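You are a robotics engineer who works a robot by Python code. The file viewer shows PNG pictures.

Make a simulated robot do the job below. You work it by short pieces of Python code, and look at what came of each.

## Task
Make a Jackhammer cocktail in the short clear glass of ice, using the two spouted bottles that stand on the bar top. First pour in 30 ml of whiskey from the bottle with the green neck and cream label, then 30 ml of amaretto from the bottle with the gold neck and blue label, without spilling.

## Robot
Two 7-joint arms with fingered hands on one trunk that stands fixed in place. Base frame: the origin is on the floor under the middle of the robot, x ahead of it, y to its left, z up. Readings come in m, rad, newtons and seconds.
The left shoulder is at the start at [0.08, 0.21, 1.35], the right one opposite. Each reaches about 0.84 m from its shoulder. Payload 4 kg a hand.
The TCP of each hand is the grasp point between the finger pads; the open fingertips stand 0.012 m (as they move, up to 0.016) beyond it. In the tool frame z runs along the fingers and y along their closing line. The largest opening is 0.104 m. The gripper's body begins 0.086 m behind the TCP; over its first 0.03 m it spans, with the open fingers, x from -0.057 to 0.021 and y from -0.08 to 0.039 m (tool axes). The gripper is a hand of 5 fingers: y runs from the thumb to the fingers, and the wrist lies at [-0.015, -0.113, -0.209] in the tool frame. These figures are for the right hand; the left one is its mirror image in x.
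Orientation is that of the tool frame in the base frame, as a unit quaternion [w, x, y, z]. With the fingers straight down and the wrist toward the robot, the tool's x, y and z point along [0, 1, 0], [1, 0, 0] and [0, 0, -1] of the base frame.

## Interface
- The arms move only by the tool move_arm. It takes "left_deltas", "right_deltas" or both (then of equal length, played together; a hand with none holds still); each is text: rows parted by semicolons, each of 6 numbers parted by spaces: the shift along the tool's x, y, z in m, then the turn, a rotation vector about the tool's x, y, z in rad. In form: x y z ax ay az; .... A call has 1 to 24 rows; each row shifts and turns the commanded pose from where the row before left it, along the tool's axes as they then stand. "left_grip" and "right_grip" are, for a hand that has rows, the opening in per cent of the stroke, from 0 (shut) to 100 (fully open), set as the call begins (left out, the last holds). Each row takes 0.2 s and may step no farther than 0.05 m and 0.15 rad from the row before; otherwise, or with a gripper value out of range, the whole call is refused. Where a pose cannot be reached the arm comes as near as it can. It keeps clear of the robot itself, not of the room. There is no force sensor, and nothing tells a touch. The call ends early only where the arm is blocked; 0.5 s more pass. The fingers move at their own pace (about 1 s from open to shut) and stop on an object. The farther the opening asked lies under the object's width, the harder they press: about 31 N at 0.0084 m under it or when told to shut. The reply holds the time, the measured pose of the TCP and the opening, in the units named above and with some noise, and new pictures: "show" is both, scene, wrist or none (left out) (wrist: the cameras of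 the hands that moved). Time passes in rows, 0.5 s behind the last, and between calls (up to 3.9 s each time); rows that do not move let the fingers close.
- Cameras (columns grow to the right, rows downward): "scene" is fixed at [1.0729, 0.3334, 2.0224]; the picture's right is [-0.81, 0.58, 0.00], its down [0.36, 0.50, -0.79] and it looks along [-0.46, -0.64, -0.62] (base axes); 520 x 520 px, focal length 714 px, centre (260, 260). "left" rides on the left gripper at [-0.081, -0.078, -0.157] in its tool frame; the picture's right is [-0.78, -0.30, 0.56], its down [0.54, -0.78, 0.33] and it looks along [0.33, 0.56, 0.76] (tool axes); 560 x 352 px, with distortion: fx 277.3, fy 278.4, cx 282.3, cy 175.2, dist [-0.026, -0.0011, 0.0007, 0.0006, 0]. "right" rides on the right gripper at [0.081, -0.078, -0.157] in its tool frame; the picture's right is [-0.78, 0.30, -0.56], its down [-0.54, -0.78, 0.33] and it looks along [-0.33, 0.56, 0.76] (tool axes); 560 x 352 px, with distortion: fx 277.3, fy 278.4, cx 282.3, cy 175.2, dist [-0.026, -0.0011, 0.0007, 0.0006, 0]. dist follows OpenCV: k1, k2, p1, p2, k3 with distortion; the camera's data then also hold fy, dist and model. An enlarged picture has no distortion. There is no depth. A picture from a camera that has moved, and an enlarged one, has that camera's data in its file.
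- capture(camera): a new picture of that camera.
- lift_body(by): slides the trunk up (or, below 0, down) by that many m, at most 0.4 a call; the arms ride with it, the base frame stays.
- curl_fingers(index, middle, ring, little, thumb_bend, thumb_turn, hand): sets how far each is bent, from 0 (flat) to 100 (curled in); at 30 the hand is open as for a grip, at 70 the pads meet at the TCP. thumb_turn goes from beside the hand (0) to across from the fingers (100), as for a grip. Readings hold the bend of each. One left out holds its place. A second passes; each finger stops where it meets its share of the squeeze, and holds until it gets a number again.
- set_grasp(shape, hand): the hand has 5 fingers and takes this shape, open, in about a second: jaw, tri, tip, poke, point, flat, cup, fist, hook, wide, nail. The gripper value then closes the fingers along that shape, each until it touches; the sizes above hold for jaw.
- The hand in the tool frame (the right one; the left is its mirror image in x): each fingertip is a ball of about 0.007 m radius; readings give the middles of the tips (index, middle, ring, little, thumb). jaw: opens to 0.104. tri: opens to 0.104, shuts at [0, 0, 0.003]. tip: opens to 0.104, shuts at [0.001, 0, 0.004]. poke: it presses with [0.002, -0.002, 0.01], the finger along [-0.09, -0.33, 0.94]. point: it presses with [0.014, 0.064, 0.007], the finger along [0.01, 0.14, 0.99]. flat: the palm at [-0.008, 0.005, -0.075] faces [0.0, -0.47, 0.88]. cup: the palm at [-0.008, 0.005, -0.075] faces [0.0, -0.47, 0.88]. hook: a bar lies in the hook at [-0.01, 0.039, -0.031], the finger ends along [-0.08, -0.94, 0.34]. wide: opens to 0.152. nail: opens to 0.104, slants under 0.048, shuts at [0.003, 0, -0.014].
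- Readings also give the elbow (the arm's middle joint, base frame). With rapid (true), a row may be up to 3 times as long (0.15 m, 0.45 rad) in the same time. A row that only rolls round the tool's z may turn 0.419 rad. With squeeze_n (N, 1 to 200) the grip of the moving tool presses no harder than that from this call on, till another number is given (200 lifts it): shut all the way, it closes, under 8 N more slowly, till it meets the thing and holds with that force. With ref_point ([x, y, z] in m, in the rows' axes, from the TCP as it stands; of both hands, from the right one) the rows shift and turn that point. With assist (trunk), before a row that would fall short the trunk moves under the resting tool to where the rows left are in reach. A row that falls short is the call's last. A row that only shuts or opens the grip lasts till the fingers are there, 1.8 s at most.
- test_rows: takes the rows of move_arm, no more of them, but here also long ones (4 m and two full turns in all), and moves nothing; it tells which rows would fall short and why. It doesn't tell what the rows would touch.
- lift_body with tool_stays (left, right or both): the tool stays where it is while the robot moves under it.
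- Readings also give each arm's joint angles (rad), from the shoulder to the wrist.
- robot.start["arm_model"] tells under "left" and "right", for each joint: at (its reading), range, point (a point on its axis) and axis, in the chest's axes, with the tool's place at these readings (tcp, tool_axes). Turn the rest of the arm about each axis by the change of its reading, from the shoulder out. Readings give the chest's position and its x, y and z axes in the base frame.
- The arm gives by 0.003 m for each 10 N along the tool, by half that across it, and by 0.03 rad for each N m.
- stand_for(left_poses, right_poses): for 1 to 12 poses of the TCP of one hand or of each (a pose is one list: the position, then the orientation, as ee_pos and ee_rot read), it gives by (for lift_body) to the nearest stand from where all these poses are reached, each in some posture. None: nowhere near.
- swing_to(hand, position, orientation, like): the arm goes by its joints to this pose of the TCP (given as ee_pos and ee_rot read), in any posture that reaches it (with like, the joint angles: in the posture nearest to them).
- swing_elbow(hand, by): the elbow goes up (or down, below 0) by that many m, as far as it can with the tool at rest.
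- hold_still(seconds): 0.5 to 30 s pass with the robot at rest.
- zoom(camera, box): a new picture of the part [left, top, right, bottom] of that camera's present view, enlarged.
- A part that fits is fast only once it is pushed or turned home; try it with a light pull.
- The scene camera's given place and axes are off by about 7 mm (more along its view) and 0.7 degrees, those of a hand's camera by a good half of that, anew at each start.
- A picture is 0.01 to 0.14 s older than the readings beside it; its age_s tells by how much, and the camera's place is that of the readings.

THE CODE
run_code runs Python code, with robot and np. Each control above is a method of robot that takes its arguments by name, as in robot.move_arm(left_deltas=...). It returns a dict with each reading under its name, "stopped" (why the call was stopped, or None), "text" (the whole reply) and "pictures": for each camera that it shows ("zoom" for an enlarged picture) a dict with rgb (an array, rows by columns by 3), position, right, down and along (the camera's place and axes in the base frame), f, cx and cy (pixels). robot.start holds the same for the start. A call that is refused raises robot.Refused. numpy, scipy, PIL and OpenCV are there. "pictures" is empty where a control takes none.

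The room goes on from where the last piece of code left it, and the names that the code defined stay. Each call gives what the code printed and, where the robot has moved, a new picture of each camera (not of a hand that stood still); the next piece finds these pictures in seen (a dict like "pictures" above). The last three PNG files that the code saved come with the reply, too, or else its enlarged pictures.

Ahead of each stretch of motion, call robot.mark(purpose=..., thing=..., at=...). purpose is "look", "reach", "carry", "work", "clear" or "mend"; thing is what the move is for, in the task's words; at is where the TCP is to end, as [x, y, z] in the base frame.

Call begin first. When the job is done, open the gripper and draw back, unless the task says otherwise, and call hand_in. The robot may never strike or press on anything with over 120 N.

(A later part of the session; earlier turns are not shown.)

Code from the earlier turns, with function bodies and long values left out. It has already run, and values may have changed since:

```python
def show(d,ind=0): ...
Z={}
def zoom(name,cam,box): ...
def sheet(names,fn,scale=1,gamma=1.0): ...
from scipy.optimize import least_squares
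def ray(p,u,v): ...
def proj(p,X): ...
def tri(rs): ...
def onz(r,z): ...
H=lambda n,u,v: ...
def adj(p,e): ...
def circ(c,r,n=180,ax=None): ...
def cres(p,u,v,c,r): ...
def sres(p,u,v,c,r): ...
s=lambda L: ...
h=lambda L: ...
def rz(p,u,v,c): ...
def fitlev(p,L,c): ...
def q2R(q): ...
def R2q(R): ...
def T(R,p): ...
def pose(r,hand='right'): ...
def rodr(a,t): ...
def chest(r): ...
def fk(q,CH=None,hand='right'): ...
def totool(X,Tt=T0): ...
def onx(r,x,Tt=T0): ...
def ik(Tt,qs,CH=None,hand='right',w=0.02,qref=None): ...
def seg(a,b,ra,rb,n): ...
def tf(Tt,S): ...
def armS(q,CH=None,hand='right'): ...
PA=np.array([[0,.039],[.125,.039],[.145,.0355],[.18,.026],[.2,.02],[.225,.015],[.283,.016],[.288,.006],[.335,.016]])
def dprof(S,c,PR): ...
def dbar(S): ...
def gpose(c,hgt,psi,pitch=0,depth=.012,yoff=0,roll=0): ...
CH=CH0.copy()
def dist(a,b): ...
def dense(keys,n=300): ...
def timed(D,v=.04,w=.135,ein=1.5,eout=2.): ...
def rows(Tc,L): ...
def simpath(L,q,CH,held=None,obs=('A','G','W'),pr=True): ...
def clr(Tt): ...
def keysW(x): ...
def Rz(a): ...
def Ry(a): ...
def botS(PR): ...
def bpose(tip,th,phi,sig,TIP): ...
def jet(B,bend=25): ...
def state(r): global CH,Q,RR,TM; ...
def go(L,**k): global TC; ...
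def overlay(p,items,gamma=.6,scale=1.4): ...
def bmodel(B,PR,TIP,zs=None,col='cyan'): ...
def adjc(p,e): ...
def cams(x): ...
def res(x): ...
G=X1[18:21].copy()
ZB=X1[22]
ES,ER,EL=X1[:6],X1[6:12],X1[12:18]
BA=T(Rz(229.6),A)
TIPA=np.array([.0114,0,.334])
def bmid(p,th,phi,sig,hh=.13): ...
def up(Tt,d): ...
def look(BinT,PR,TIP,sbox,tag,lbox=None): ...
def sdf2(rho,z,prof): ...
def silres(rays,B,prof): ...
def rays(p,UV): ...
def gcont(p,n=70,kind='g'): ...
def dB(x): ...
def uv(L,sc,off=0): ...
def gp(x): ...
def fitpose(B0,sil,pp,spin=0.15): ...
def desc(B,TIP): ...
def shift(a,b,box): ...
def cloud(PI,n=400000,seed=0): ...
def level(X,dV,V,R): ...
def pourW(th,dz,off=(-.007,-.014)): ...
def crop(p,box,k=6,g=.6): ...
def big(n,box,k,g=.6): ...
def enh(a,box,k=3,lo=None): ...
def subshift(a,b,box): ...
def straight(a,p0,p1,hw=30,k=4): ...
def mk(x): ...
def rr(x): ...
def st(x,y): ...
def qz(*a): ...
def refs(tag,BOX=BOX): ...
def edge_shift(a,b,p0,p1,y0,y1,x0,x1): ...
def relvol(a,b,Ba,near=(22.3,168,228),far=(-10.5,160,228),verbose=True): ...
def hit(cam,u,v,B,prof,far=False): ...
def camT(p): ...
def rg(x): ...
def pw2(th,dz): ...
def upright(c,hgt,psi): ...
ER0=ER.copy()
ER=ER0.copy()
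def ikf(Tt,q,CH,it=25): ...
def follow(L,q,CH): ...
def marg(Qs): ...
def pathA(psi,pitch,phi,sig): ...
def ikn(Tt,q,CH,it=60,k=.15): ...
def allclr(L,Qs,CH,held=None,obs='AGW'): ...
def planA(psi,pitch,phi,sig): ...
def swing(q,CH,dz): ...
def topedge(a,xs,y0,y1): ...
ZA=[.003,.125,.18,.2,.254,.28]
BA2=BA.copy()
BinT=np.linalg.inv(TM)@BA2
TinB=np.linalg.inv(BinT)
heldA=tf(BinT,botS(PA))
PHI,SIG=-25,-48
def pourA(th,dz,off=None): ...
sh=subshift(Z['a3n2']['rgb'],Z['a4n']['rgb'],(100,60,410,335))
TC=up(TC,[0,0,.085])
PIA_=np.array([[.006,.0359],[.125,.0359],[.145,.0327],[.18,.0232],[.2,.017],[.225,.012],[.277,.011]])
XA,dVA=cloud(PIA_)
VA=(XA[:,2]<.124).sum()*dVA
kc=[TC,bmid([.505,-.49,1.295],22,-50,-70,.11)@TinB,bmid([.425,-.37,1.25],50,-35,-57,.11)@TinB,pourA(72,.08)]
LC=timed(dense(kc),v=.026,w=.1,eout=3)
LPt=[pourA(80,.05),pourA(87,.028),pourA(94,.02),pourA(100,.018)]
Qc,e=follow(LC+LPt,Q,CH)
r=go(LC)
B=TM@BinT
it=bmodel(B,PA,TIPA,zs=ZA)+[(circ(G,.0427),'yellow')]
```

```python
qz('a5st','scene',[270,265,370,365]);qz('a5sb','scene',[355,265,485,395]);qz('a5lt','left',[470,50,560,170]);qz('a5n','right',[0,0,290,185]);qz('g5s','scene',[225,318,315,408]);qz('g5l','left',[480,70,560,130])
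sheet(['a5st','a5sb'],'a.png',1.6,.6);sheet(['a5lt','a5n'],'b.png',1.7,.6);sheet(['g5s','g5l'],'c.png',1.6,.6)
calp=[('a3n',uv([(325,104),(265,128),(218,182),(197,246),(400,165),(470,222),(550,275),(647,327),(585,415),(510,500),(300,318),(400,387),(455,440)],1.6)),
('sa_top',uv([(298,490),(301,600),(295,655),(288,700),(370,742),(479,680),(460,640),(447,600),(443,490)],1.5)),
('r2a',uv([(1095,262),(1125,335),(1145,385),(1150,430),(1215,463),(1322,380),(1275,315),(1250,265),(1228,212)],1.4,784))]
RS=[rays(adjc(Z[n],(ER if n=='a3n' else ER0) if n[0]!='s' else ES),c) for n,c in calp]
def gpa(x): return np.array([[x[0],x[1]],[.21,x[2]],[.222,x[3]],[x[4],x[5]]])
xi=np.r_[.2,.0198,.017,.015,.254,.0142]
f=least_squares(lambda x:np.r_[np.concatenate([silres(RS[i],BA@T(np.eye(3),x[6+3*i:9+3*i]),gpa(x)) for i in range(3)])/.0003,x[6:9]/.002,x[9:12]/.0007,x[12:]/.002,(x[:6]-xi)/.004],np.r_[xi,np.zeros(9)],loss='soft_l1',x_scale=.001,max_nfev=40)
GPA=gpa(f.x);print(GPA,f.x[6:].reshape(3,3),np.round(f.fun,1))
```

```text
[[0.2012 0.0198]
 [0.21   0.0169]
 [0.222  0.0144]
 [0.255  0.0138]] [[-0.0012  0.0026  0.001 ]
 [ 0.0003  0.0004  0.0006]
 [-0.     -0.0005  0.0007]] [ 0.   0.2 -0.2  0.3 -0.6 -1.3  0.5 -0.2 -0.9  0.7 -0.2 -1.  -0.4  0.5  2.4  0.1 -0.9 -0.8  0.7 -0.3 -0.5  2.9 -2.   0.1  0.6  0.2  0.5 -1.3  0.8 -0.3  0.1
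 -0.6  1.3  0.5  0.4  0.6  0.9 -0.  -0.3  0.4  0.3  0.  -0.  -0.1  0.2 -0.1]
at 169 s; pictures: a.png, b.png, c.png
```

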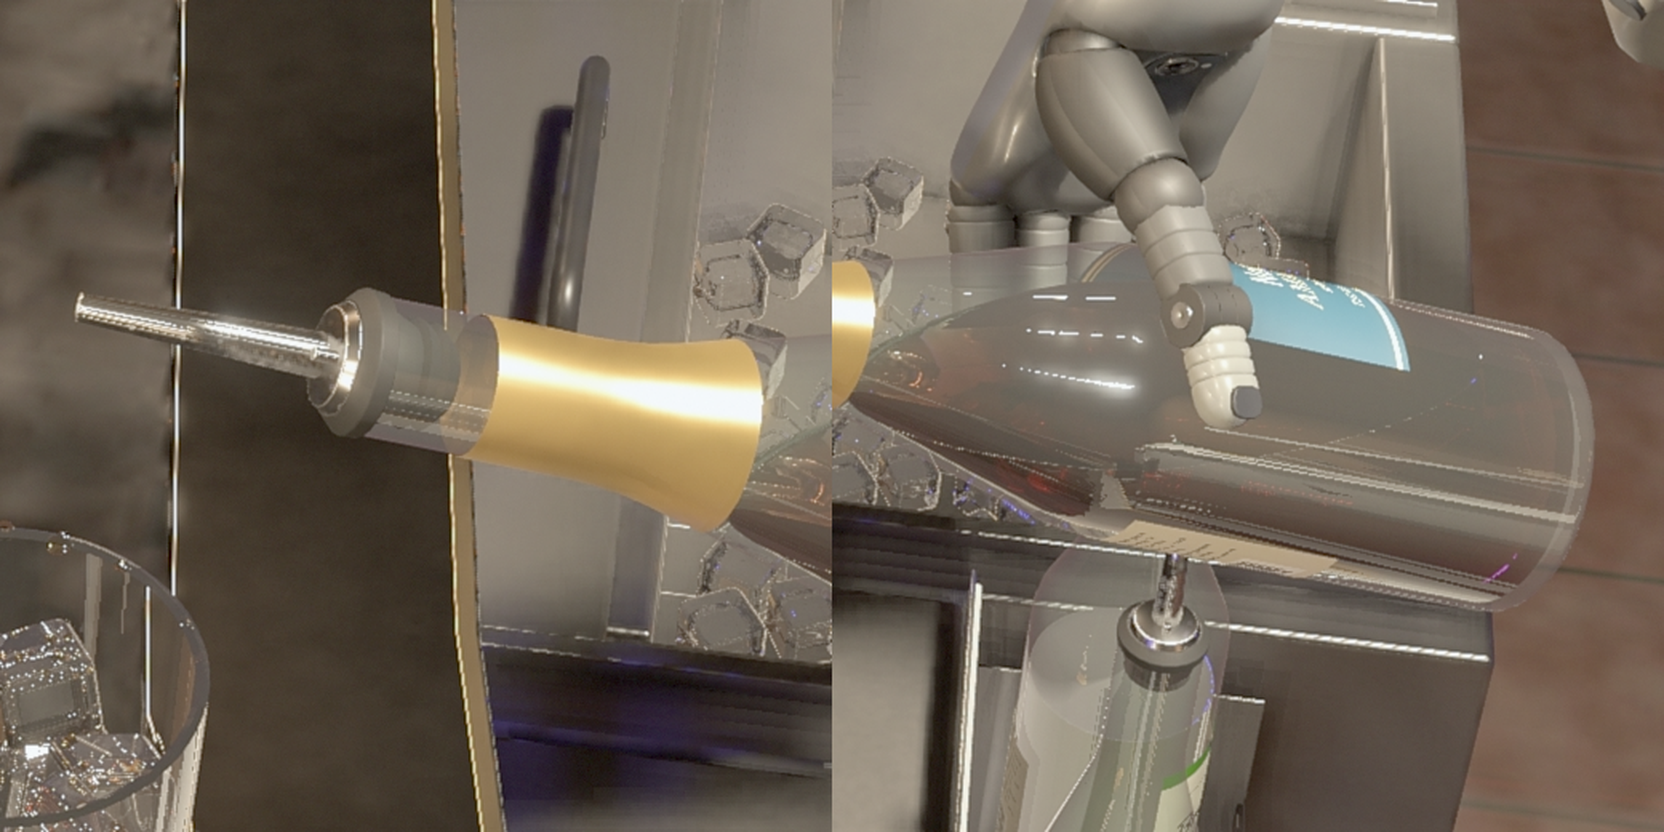

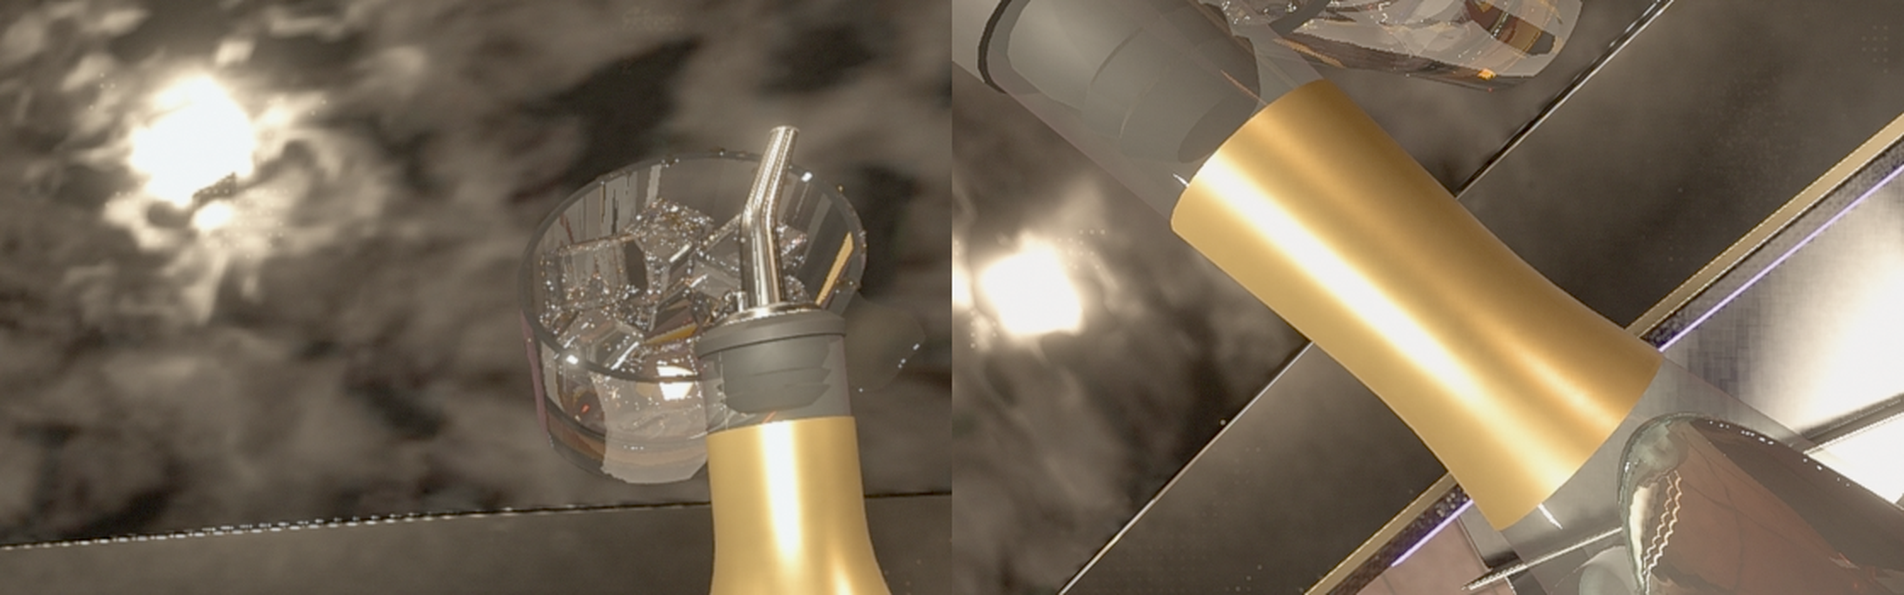

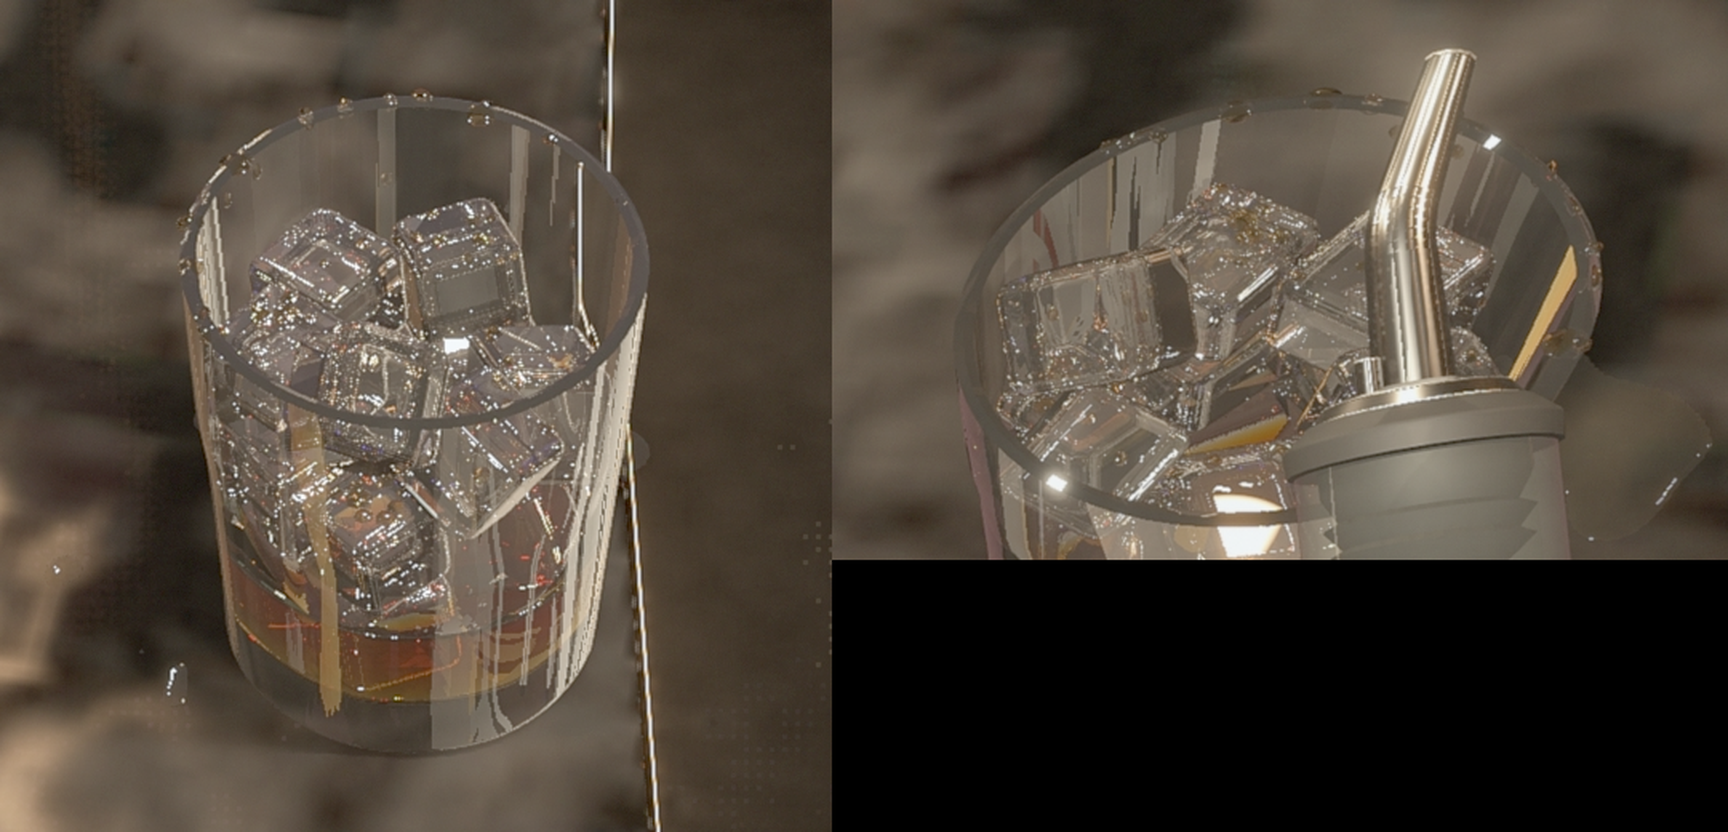

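```python
cl=adjc(Z['g5l'],EL);cs=adjc(Z['g5s'],ES);cl4=adjc(Z['g4l'],EL)
print('patch',[ (onz(ray(cl,(u-832)/1.6,v/1.6),ZB)-G)[:2].round(3) for u,v in[(1600,372),(1690,405),(1712,445),(1660,505),(1590,538),(1565,480)]],(onz(ray(cs,650/1.6,450/1.6),ZB)-G)[:2])
for nm,a_,b_,c_ in(('C4',(385,385),(1095,325),(1285,160)),('C3',(275,345),(1230,265),(1405,115)),('C1',(322,272),(1385,295),(1535,115)),('C2',(460,268),None,(1570,225)),('C5',(540,368),None,(1420,305)),('C6',(490,450),(1095,450),(1290,275))):
    rs=[ray(cs,a_[0]/1.6,a_[1]/1.6),ray(cl4,(c_[0]-832)/1.6,c_[1]/1.6)]+([ray(cl,(b_[0]-832)/1.6,b_[1]/1.6)] if b_ else [])
    X,e=tri(rs);print(nm,(X-G).round(4),e.round(4))
for z in(-.02,-.035,-.05): print('hole at',z,(onz(ray(cl,(1240-832)/1.6,385/1.6),G[2]+z)-G).round(4))
BODYA=np.array([[0,.036],[.004,.0389],[.122,.0389],[.133,.0381],[.145,.0355],[.18,.026],[.201,.0196]])
Bn=fitpose(TM@BinT,[('a5st','s',uv([(483,315),(560,331),(650,345),(742,340),(762,410),(715,533),(620,492),(540,470),(452,453)],1.6),GPA,.0006),
 ('a5sb','s',uv([(1000,250),(1130,243),(1450,310),(1545,333),(1593,440),(1500,610),(1400,597),(1060,525),(930,462)],1.6,832),BODYA,.0008),
 ('a5lt','l',uv([(708,433),(855,416),(714,530),(867,520),(885,585)],1.7),GPA,.0008),
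 ('a5n','r',uv([(1322,80),(1255,115),(1195,172),(1171,222),(1400,160),(1500,245),(1580,305),(1663,348),(1600,455),(1503,530),(1280,318),(1380,395),(1440,455)],1.7,952),GPA,.002)],
 [('a5st','s',(80/1.6,307/1.6),TIPA,.0007),('a5lt','l',(786/1.7,129/1.7),TIPA,.0007),('a5lt','l',(738/1.7,295/1.7),np.array([-.0075,0,.291]),.002)])
desc(Bn,TIPA);print(tri([ray(adjc(Z['a5st'],ES),80/1.6,307/1.6),ray(adjc(Z['a5lt'],EL),786/1.7,129/1.7)])[0]-G)
it=bmodel(Bn,PA,TIPA,zs=ZA)
sheet([overlay(adjc(Z['a5st'],ES),it),overlay(adjc(Z['a5sb'],ES),it)],'a.png')
qz('pud','left',[510,85,560,135]);sheet(['pud'],'b.png',2.2,.55)
```

```text
patch [array([-0.004, -0.069]), array([-0.018, -0.073]), array([-0.027, -0.07 ]), array([-0.032, -0.058]), array([-0.032, -0.046]), array([-0.02 , -0.051])] [-0.0637 -0.0085]
C4 [ 0.0179  0.0143 -0.0088] [0.0011 0.0006 0.0007]
C3 [ 0.0208 -0.0135 -0.0226] [0.0013 0.0009 0.0005]
C1 [ 0.0025 -0.0252 -0.0227] [0.0004 0.0012 0.0015]
C2 [-0.0205 -0.0141 -0.0252] [0.0003 0.0003]
C5 [-0.0183  0.0128 -0.027 ] [0.0012 0.0012]
C6 [ 0.0027  0.024  -0.025 ] [0.0026 0.0012 0.0015]
hole at -0.02 [-0.0014  0.0016 -0.02  ]
hole at -0.035 [ 0.0048 -0.0044 -0.035 ]
hole at -0.05 [ 0.011  -0.0103 -0.05  ]
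fit [-0.0044 -0.002  -0.0051  0.0674  0.0622 -0.0507] rms 0.9 max 2.0
tilt 71.0 heading -30.1 spin -49.2 tip-G [-0.0194 -0.0037  0.086 ]
[-0.0193 -0.0024  0.0876]
at 169 s; pictures: a.png, b.png
```

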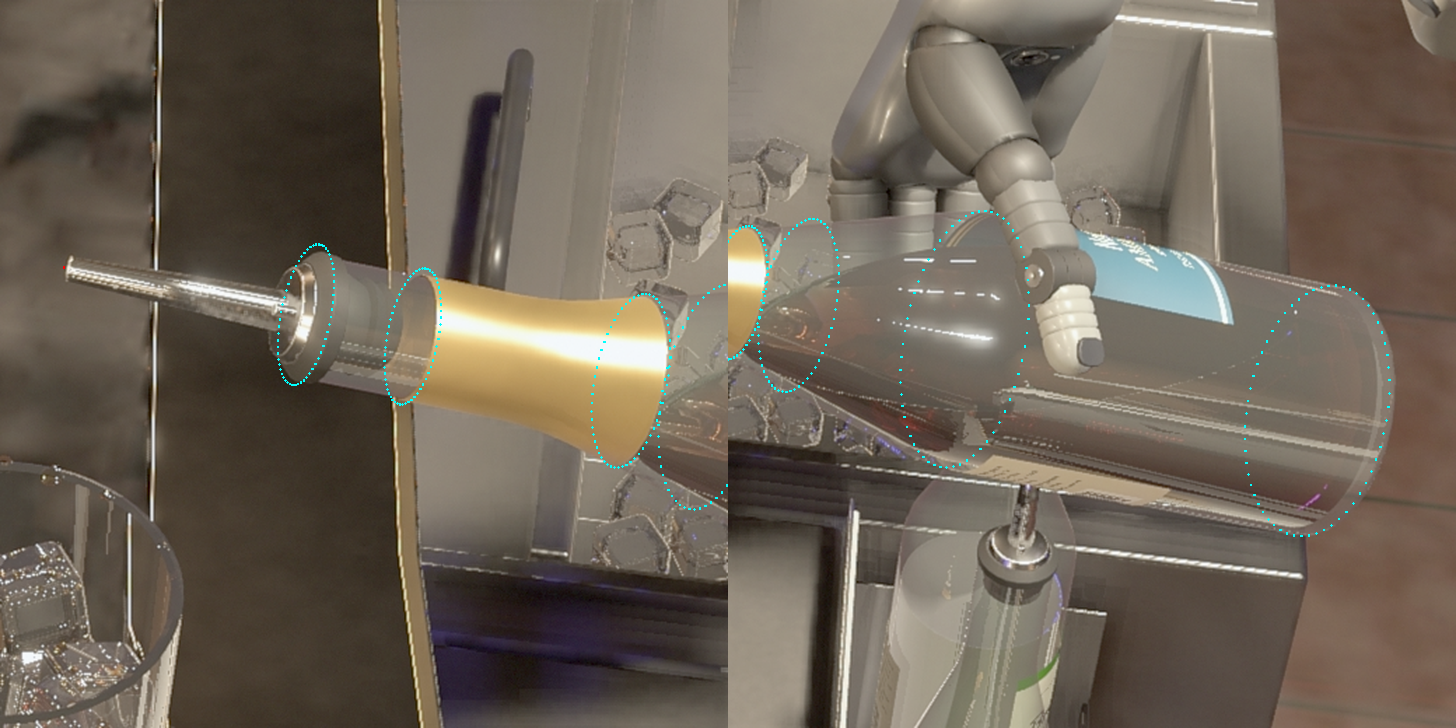

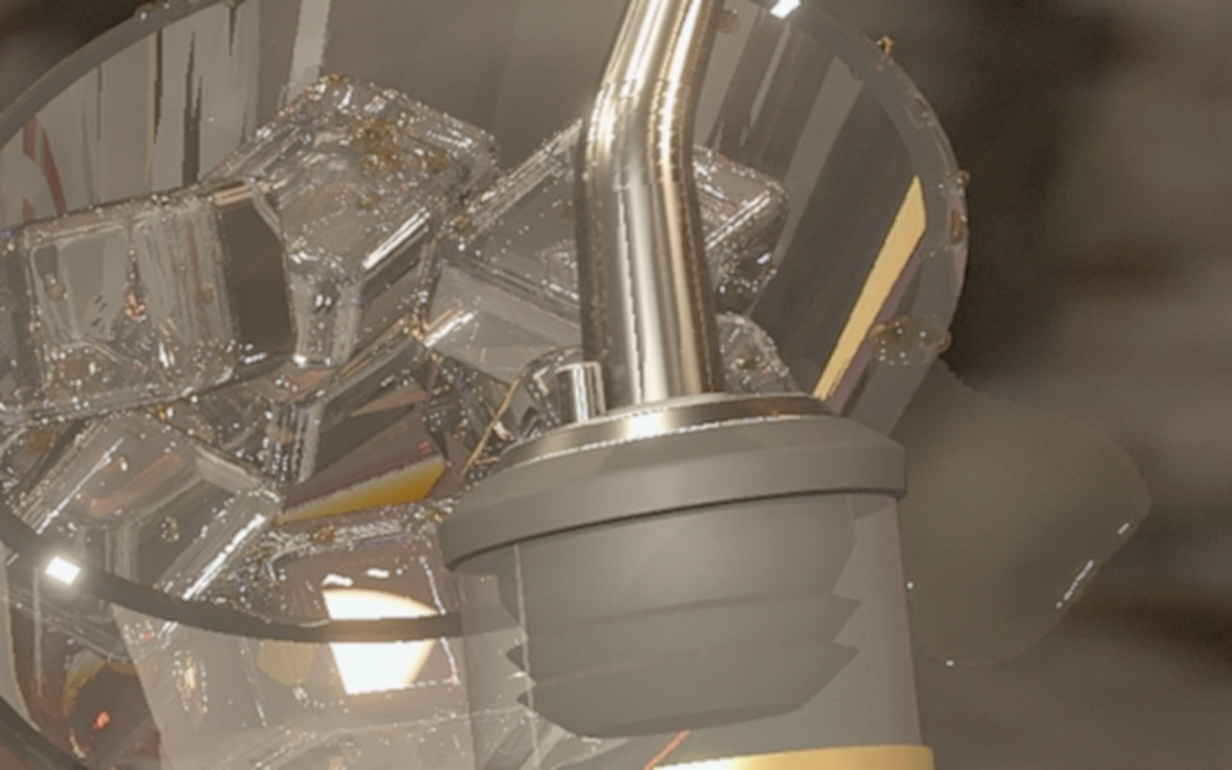

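```python
cs=adjc(Z['st_s'],ES);cl=adjc(Z['st_l'],EL)
tipw=tri([ray(cs,402/1.6,328/1.6),ray(cl,(1573-832)/1.6,166/1.6)]);print('tip',tipw[0]-G,tipw[1])
o,d1=ray(cs,405/1.6,350/1.6);_,d2=ray(cs,407/1.6,580/1.6);n=np.cross(d1,d2)
PP=[]
for u,v in[(1543,178),(1510,198),(1480,222),(1445,252),(1410,288)]:
    ol,dl=ray(cl,(u-832)/1.6,v/1.6);X=ol+dl*((o-ol)@n)/(dl@n);PP.append(X-tipw[0]);print((X-G).round(4),proj(cs,X)*1.6)
PP=np.array(PP);hh=np.hypot(PP[:,0],PP[:,1]);print(hh,PP[:,2],np.degrees(np.arctan2(PP[:,1],PP[:,0])))
co=np.linalg.lstsq(np.c_[hh,hh**2],-PP[:,2],rcond=None)[0];vh=np.sqrt(9.81/2/co[1]);print('slope deg',np.degrees(np.arctan(co[0])),'vh',vh,'v',vh*np.hypot(1,co[0]))
```

```text
tip [-0.008  -0.0154  0.0306] [0.0001 0.0001]
[-0.0062 -0.0122  0.0295] [[405.3887 347.2723]]
[-0.0041 -0.0091  0.0261] [[405.634 375.617]]
[-0.0022 -0.0063  0.0213] [[405.9117 407.7116]]
[ 0.0001 -0.003   0.015 ] [[406.265  448.5477]]
[0.0023 0.0003 0.0067] [[406.6872 497.3395]]
[0.0037 0.0075 0.0108 0.0148 0.0188] [-0.0011 -0.0045 -0.0093 -0.0156 -0.0239] [61.6822 58.4573 57.5953 57.1089 56.9093]
slope deg 11.4497758984472 vh 0.29274294920667293 v 0.29868709441410396
at 169 s; pictures: none, as the robot has not moved
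```

```python
Xt=tri([ray(adjc(Z['a5st'],ES),80/1.6,307/1.6),ray(adjc(Z['a5lt'],EL),786/1.7,129/1.7)])[0]
Bc=Bn.copy();Bc[:3,3]+=Xt-(Bn[:3,:3]@TIPA+Bn[:3,3]);BinT=np.linalg.inv(TC)@Bc;TinB=np.linalg.inv(BinT);heldA=tf(BinT,botS(PA))
PHI,SIG=-30,-49;HOLE=np.array([-.002,-.002])
def pA(th,dz):
    jh=np.radians(PHI-19);tr=.023*np.sqrt(max(th-85.5,0)/11.5)
    return pourA(th,dz,off=HOLE-max(tr,.004)*np.array([np.cos(jh),np.sin(jh)]))
RDY=pA(78,.045);INA=[pA(85,.024),pA(91.5,.017),pA(97,.015)];OUTA=[pA(89,.019),pA(81,.035),RDY]
for dz in(0,.1,.15,.2):
    qs=swing(Q,CH,dz) if dz else Q;D=dense([TC,RDY],5)+INA+OUTA;Qc,e=follow(D,qs,CH)
    print(dz,qs.round(2),Qc[4].round(2),Qc[7].round(2),'marg',marg(Qc).round(2),fk(Qc[7],CH)[1][3].round(2))
print(allclr(D,Qc,CH,heldA,'GW'));print([np.round(dist(a,b),3) for a,b in zip([RDY]+INA+OUTA,INA+OUTA)])
```

```text
0 [ 1.66  0.4  -1.23  2.17  0.83 -1.9   1.86] [ 1.55  0.45 -1.19  2.04  0.89 -1.91  1.94] [ 1.39  0.76 -1.15  1.92  1.38 -1.99  2.32] marg [0.22 1.4  1.21 0.41 1.48 0.01 0.68] [ 0.1  -0.41  1.23]
0.1 [ 1.78  0.92 -1.62  2.17  1.15 -1.46  2.15] [ 1.68  0.92 -1.59  2.04  1.22 -1.49  2.17] [ 1.49  1.02 -1.4   1.92  1.58 -1.73  2.35] marg [0.09 1.15 0.95 0.41 1.29 0.28 0.65] [ 0.08 -0.46  1.3 ]
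0.15 [ 1.76  1.12 -1.71  2.17  1.24 -1.28  2.22] [ 1.66  1.1  -1.7   2.04  1.32 -1.32  2.23] [ 1.51  1.19 -1.53  1.92  1.69 -1.56  2.34] marg [0.11 0.98 0.86 0.41 1.17 0.45 0.66] [ 0.08 -0.49  1.34]
0.2 [ 1.72  1.29 -1.79  2.17  1.31 -1.11  2.28] [ 1.63  1.27 -1.79  2.04  1.42 -1.15  2.26] [ 1.51  1.34 -1.64  1.92  1.81 -1.4   2.31] marg [0.15 0.82 0.77 0.41 1.05 0.61 0.69] [ 0.08 -0.5   1.39]
{'hG': 0.145, 'aG': 0.228, 'bG': 0.017, 'hW': 0.312, 'aW': 0.376, 'bW': 0.246, 'bar': 0.078, 'low': 0.072, 'bbar': 0.094, 'blow': 0.088}
[array([0.007, 0.122]), array([0.023, 0.113]), array([0.02 , 0.096]), array([0.028, 0.14 ]), array([0.019, 0.14 ]), array([0.003, 0.052])]
at 169 s; pictures: none, as the robot has not moved
```

```python
robot.mark(purpose='work',thing='pour 30 ml of amaretto into the glass',at=[float(v) for v in INA[-1][:3,3]])
r=robot.swing_elbow(hand='right',by=.13);state(r)
L=timed(dense([TC,RDY]),v=.012,w=.04);r=go(L)
r=robot.hold_still(seconds=1.5);state(r)
print(robot.test_rows(right_deltas=rows(TC,INA+OUTA))['text'])
qz('a6st','scene',[255,280,355,380]);qz('a6sb','scene',[340,270,470,400]);qz('a6lt','left',[470,50,560,170]);qz('a6lb','left',[470,140,560,260]);qz('a6r','right',[0,0,560,352]);qz('a6m','right',[130,70,370,290])
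sheet(['a6st','a6sb'],'a.png',1.6,.6);sheet(['a6lt','a6lb'],'b.png',1.7,.6);sheet(['a6r','a6m'],'c.png',1.7,.6)
```

```text
t 170.8 stopped None pos [ 0.3768 -0.2477  1.1819] off cmd (tool) [-0.0009 -0.0005 -0.0007] [-0.001  0.003 -0.007] w 0.0724
  q [ 1.772  1.026 -1.676  2.171  1.189 -1.361  2.199] elbow [0.0088, -0.4602, 1.3049] chest [0.0031, -0.0042, 1.4573] bend [48.0, 46.0, 45.0, 48.0, 35.0, 100.0]
t 172.1 stopped None pos [ 0.3848 -0.2404  1.1639] off cmd (tool) [-0.0008  0.0004  0.    ] [-0.001  0.004 -0.003] w 0.0725
  q [ 1.674  1.014 -1.656  2.061  1.267 -1.4    2.215] elbow [0.0338, -0.4638, 1.2997] chest [0.0042, -0.0025, 1.4551] bend [48.0, 46.0, 45.0, 48.0, 35.0, 99.0]
t 173.6 stopped None pos [ 0.385  -0.2405  1.1639] off cmd (tool) [-0.0006  0.0004  0.    ] [-0.001  0.004 -0.003] w 0.0727
  q [ 1.674  1.016 -1.656  2.061  1.265 -1.4    2.215] elbow [0.0338, -0.4638, 1.2997] chest [0.0043, -0.0025, 1.4551] bend [48.0, 46.0, 45.0, 48.0, 35.0, 99.0]
every row is in reach
right fingertips at the last pose, as now bent (base frame): [[0.391, -0.258, 1.133], [0.374, -0.251, 1.128], [0.357, -0.253, 1.126], [0.335, -0.254, 1.132], [0.389, -0.213, 1.201]]
at 174 s; pictures: scene, right, a.png, b.png, c.png
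```

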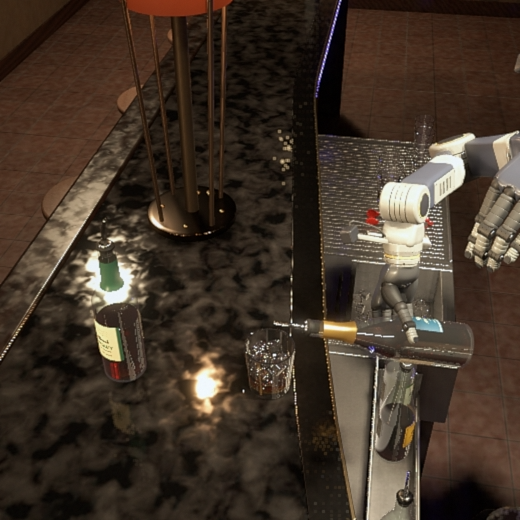

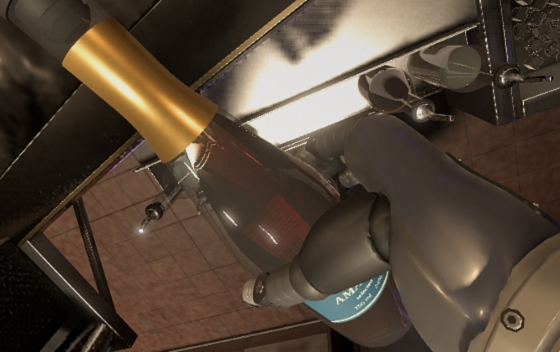

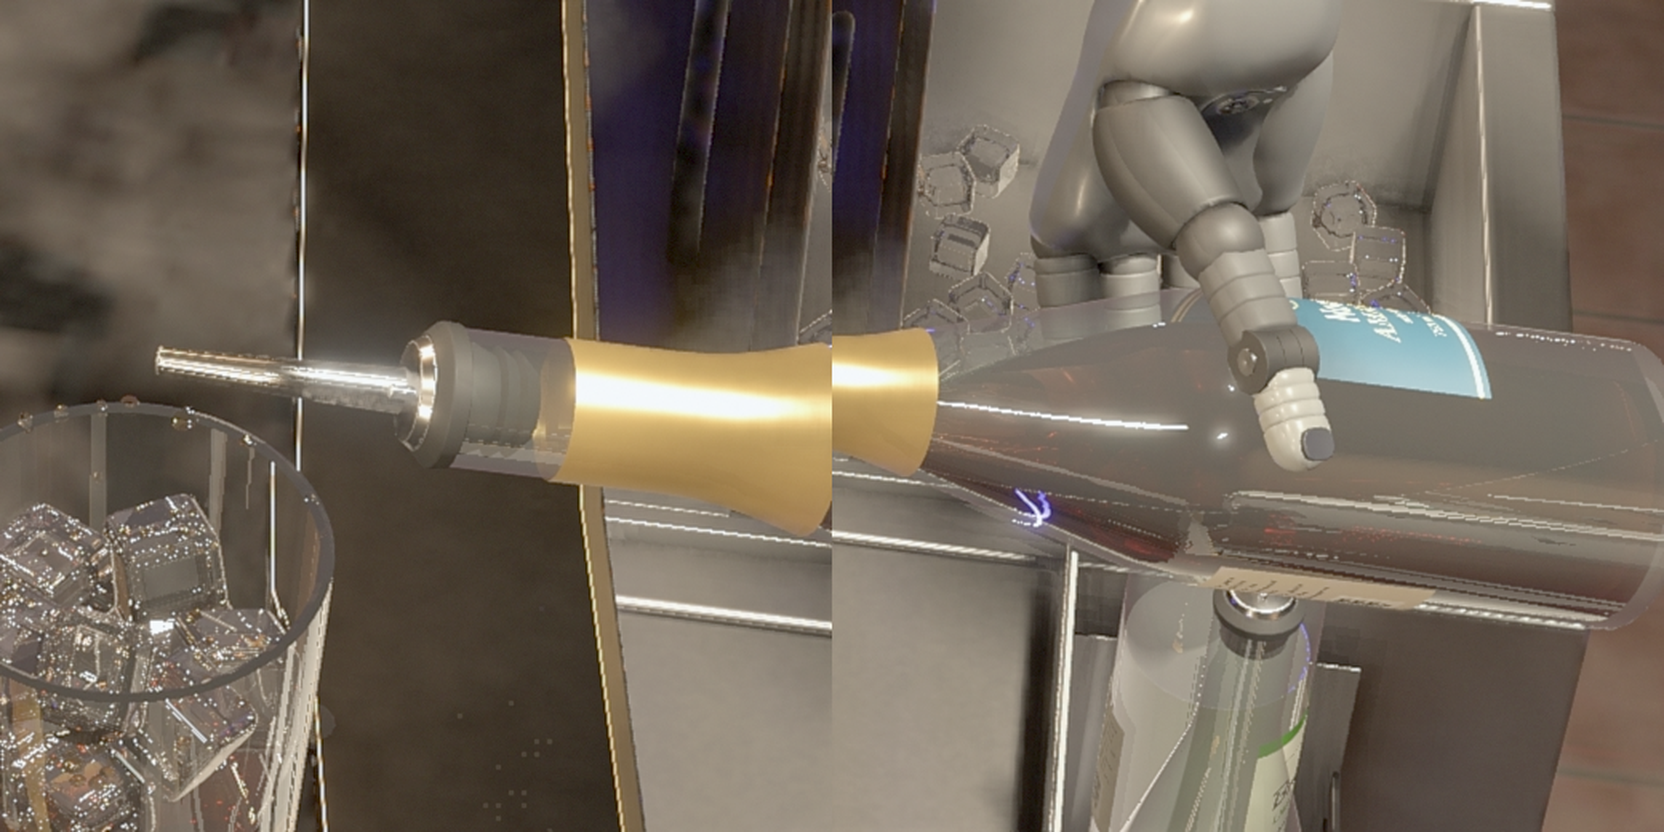

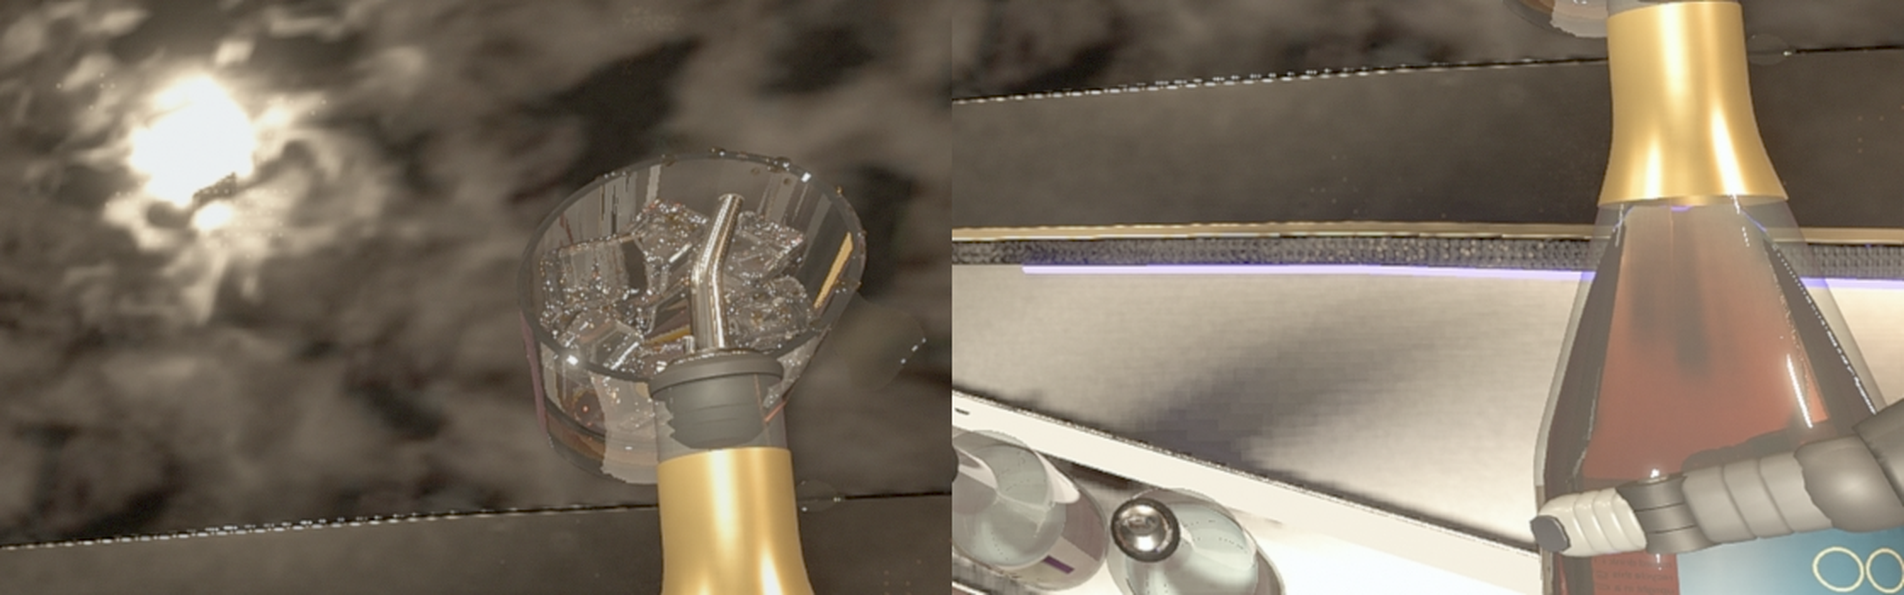

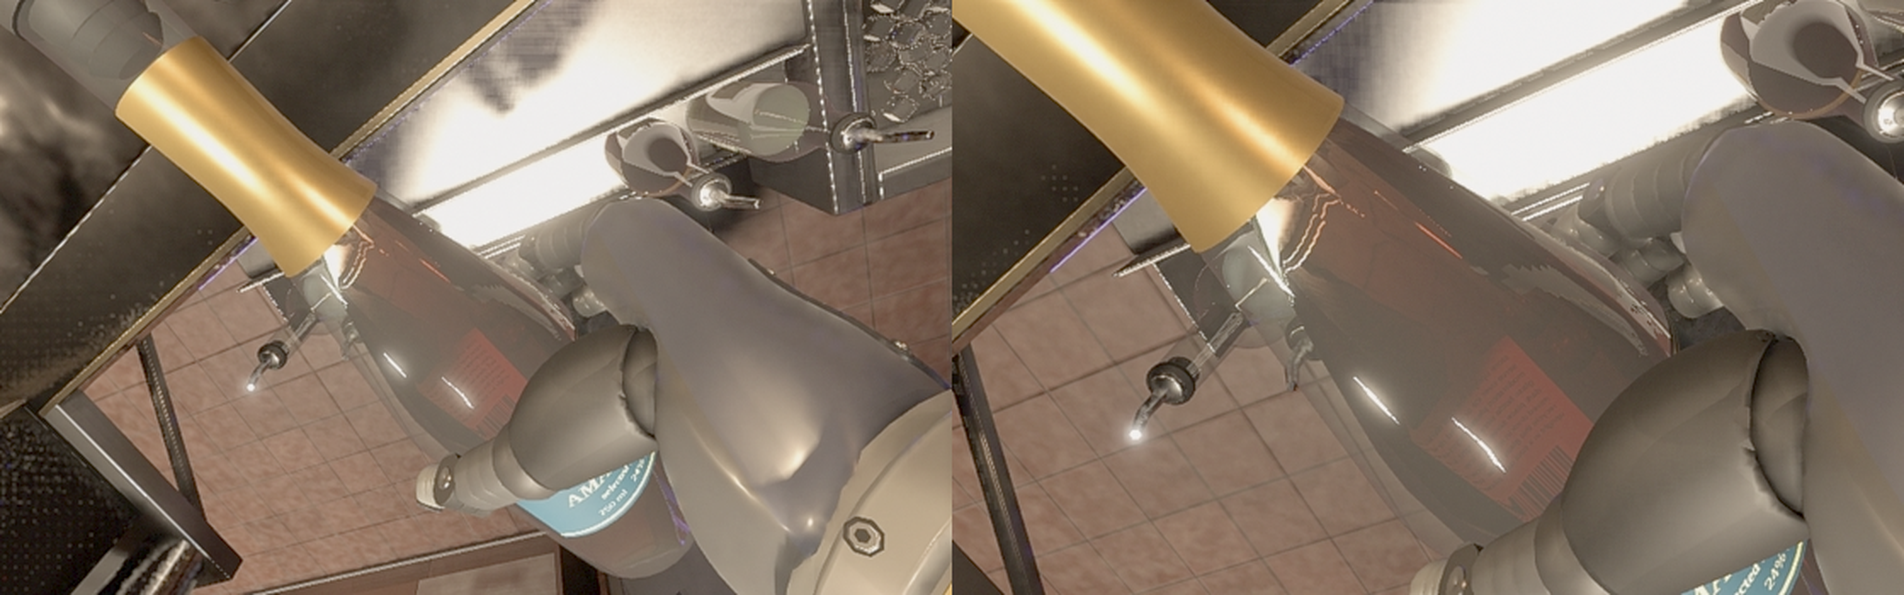

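```python
Xt,e=tri([ray(adjc(Z['a6st'],ES),159/1.6,360/1.6),ray(adjc(Z['a6lt'],EL),732/1.7,197/1.7)]);print('tip',Xt-G,e);desc(TC@BinT,TIPA)
Bn=fitpose(TM@BinT,[('a6st','s',uv([(568,338),(650,347),(730,353),(800,346),(805,535),(700,501),(620,486),(548,480)],1.6),GPA,.0006),
 ('a6sb','s',uv([(1050,310),(1180,290),(1500,325),(1630,340),(1610,630),(1480,618),(1150,572),(1000,510)],1.6,832),BODYA,.0008),
 ('a6lt','l',uv([(658,462),(790,448),(663,540),(800,540)],1.7),GPA,.0008),('a6lb','l',uv([(1598,204),(1788,197)],1.7,952),GPA,.0008),('a6lb','l',uv([(1570,320),(1535,470),(1830,300)],1.7,952),BODYA,.001)],
 [('a6st','s',(159/1.6,360/1.6),TIPA,.0007),('a6lt','l',(732/1.7,197/1.7),TIPA,.0007)])
desc(Bn,TIPA);BA6=Bn.copy()
SB={'n':[268,290,355,377],'m':[345,300,432,387],'b':[395,300,482,387]}
def srefs(tag):
    for k,b in SB.items(): qz(tag+k,'scene',b)
    qz(tag+'r','right',[150,95,350,285]);qz(tag+'rn','right',[0,0,290,185]);qz(tag+'l','left',[495,170,560,240])
srefs('H')
sheet([enh(Z['H'+k]['rgb'],(0,100,520,440),1.8,(15,150)) for k in 'mb'],'a.png')
it=[]
for V in(VA,VA-30):
    lv,_=level(XA,dVA,V,Bn[:3,:3]);zz=np.linspace(.01,.27,90);pp=[]
    for z in zz:
        c=circ([0,0,z],np.interp(z,PIA_[:,0],PIA_[:,1]),720);hh=c@Bn[2,:3]-lv;i=np.where(hh*np.roll(hh,1)<0)[0];pp+=list(c[i])
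    it.append((np.array(pp)@Bn[:3,:3].T+Bn[:3,3],'cyan' if V==VA else 'red'))
sheet([overlay(adjc(Z['H'+k],ES),it,scale=1.8) for k in 'mb'],'b.png')
```

```text
tip [-0.009  -0.0025  0.0459] [0.0009 0.0009]
tilt 78.0 heading -30.0 spin -49.0 tip-G [-0.0046  0.001   0.045 ]
fit [ 0.0038  0.0006 -0.0012  0.0201  0.0001 -0.0232] rms 1.08 max 3.0
tilt 76.9 heading -30.9 spin -50.2 tip-G [-0.0092 -0.003   0.0452]
at 174 s; pictures: a.png, b.png
```

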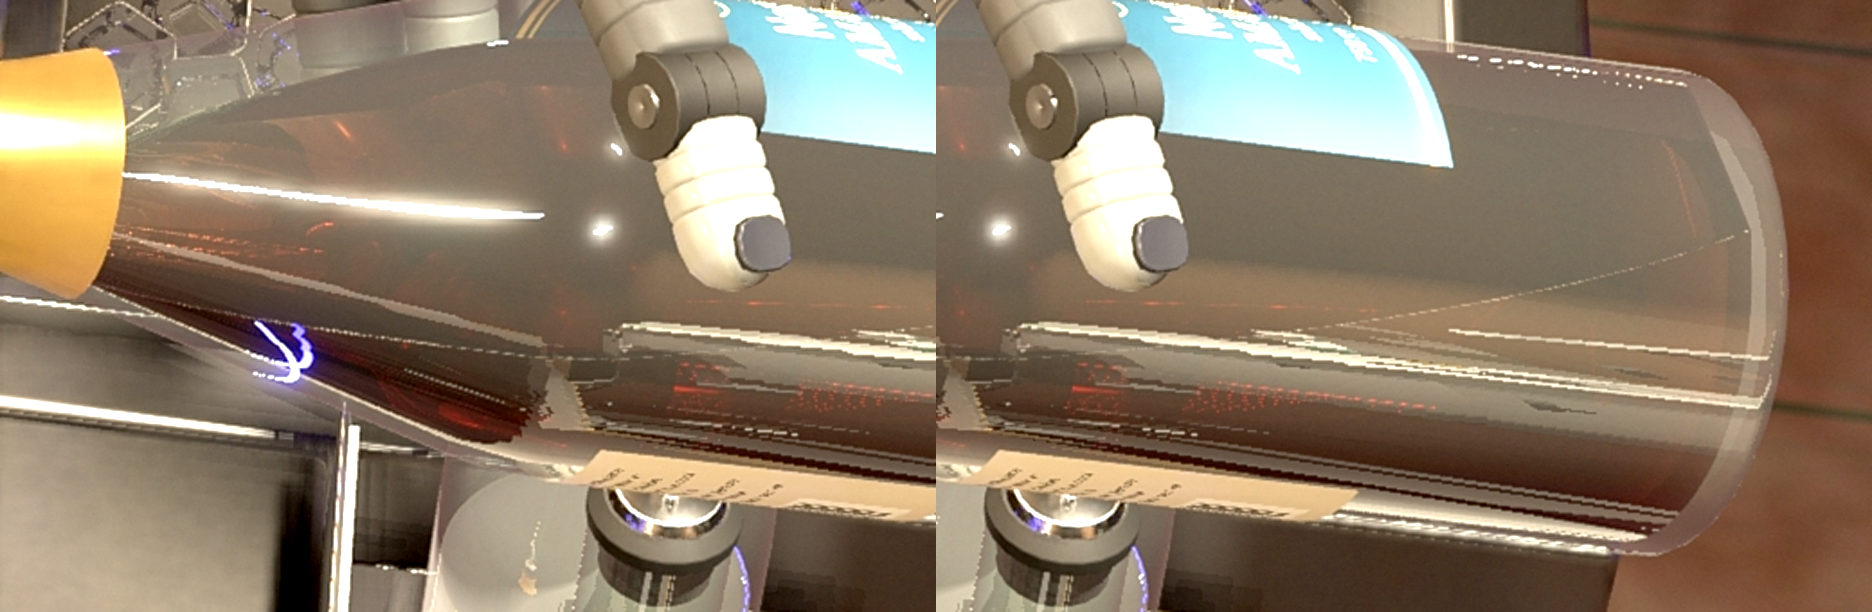

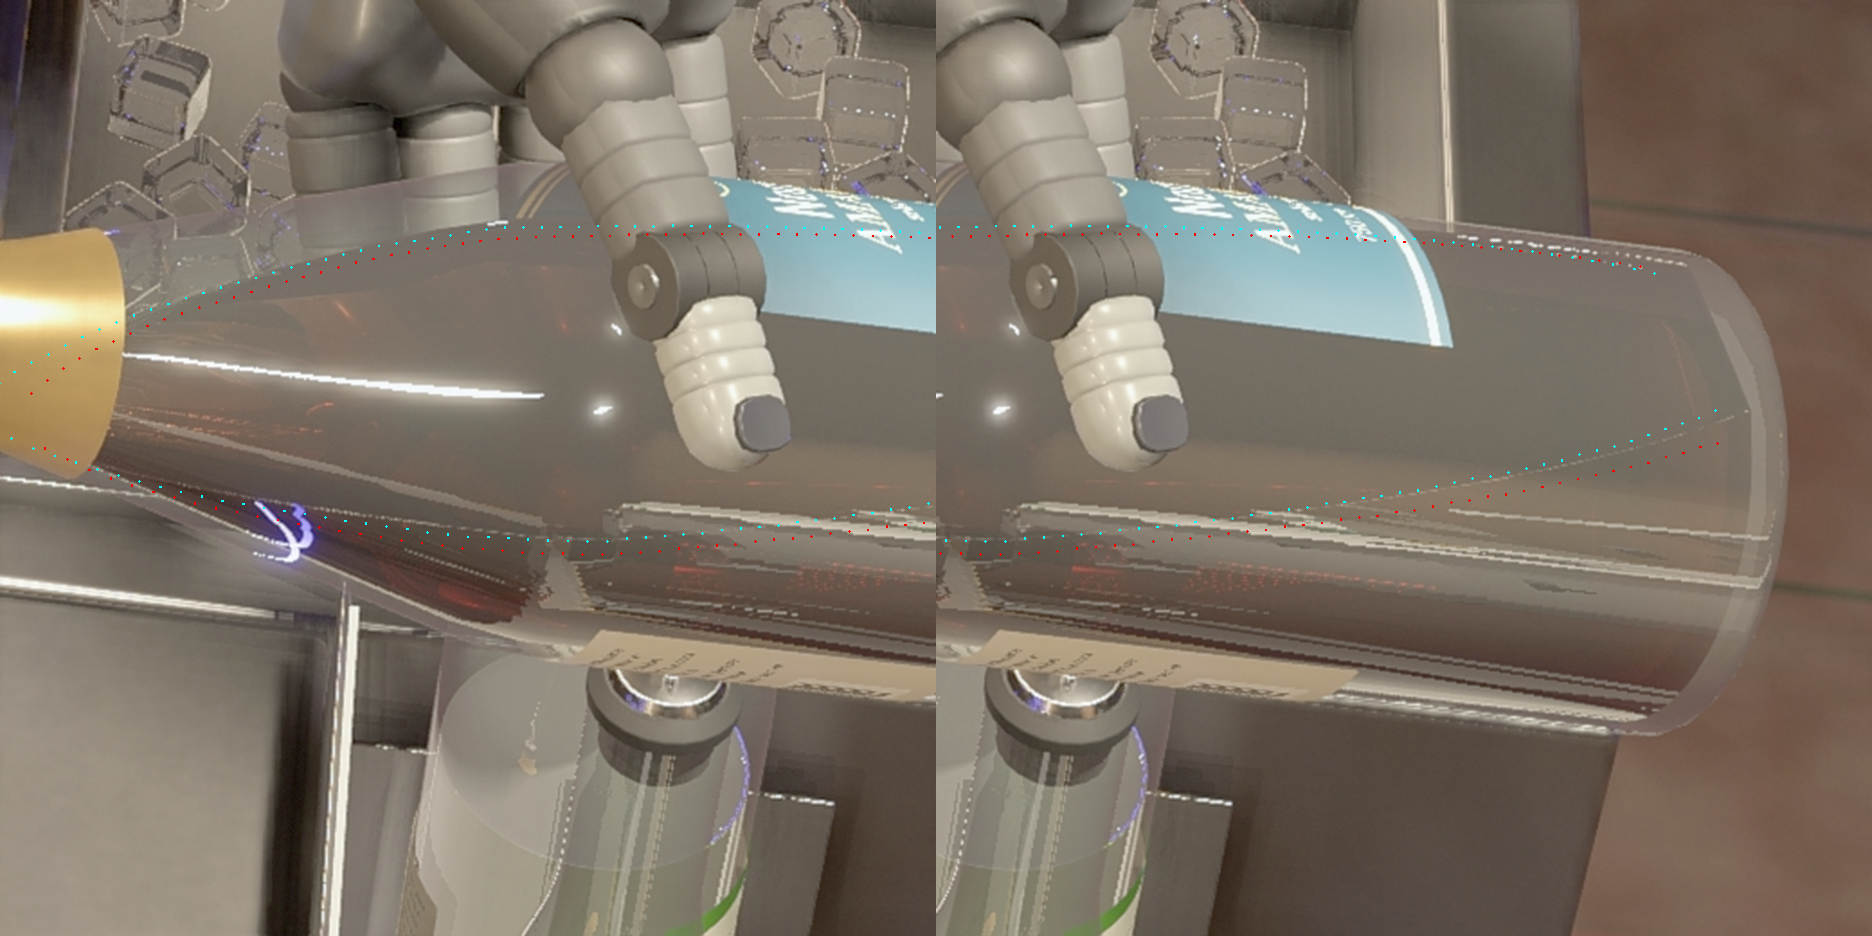

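```python
Bc=Bn.copy();Bc[:3,3]+=Xt-(Bn[:3,:3]@TIPA+Bn[:3,3]);BinT=np.linalg.inv(TC)@Bc;TinB=np.linalg.inv(BinT);PHI,SIG=-30.9,-50
RDY=TC.copy();INA=[pA(84.5,.025),pA(91,.018),pA(96.5,.016)];OUTA=[pA(88.5,.02),pA(80.5,.036),RDY]
print([np.round(dist(a,b),3) for a,b in zip([RDY]+INA+OUTA,INA+OUTA)]);t=robot.test_rows(right_deltas=rows(TC,INA+OUTA))['text'];assert 'every row' in t
ra=robot.move_arm(right_deltas=rows(TC,INA))
qz('sa_s','scene',[228,300,315,387]);qz('sa_l','left',[480,70,560,130])
rh=robot.hold_still(seconds=.5)
n=int(np.clip(round((2.5-(rh['time']-ra['time']))/.2),0,10))
rb=robot.move_arm(right_deltas=rows(INA[-1],[INA[-1]]*n+OUTA))
print('times',ra['time'],rh['time'],n,rb['time']);desc(pose(rh)@BinT,TIPA);state(rb)
r=robot.hold_still(seconds=3);state(r);srefs('I');qz('g6s','scene',[215,308,325,418]);qz('g6l','left',[470,60,560,150])
sheet(['sa_s','sa_l'],'a.png',1.6,.6);sheet(['g6s','g6l'],'b.png',1.6,.6)
sheet([enh(Z['I'+k]['rgb'],(0,100,520,440),1.8,(15,150)) for k in 'mb'],'c.png')
```

```text
[array([0.01 , 0.133]), array([0.022, 0.113]), array([0.02 , 0.096]), array([0.028, 0.14 ]), array([0.018, 0.14 ]), array([0.006, 0.063])]
times 174.7 176.3 4 178.6
tilt 96.7 heading -30.9 spin -50.0 tip-G [-0.0182  0.0154  0.0159]
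t 178.6 stopped None pos [ 0.3845 -0.2401  1.1634] off cmd (tool) [-0.0012  0.0007  0.0004] [ 0.     0.001 -0.003] w 0.0734
  q [ 1.676  1.009 -1.653  2.061  1.264 -1.405  2.213] elbow [0.0343, -0.4601, 1.2978] chest [0.0038, -0.0018, 1.4561] bend [47.0, 45.0, 44.0, 47.0, 35.0, 100.0]
t 181.6 stopped None pos [ 0.3843 -0.2403  1.1635] off cmd (tool) [-0.0013  0.0007  0.0002] [-0.002  0.004 -0.001] w 0.0741
  q [ 1.676  1.011 -1.653  2.059  1.265 -1.405  2.215] elbow [0.0345, -0.4593, 1.2993] chest [0.0038, -0.0018, 1.4561] bend [47.0, 46.0, 44.0, 48.0, 34.0, 99.0]
at 182 s; pictures: scene, a.png, b.png, c.png
```

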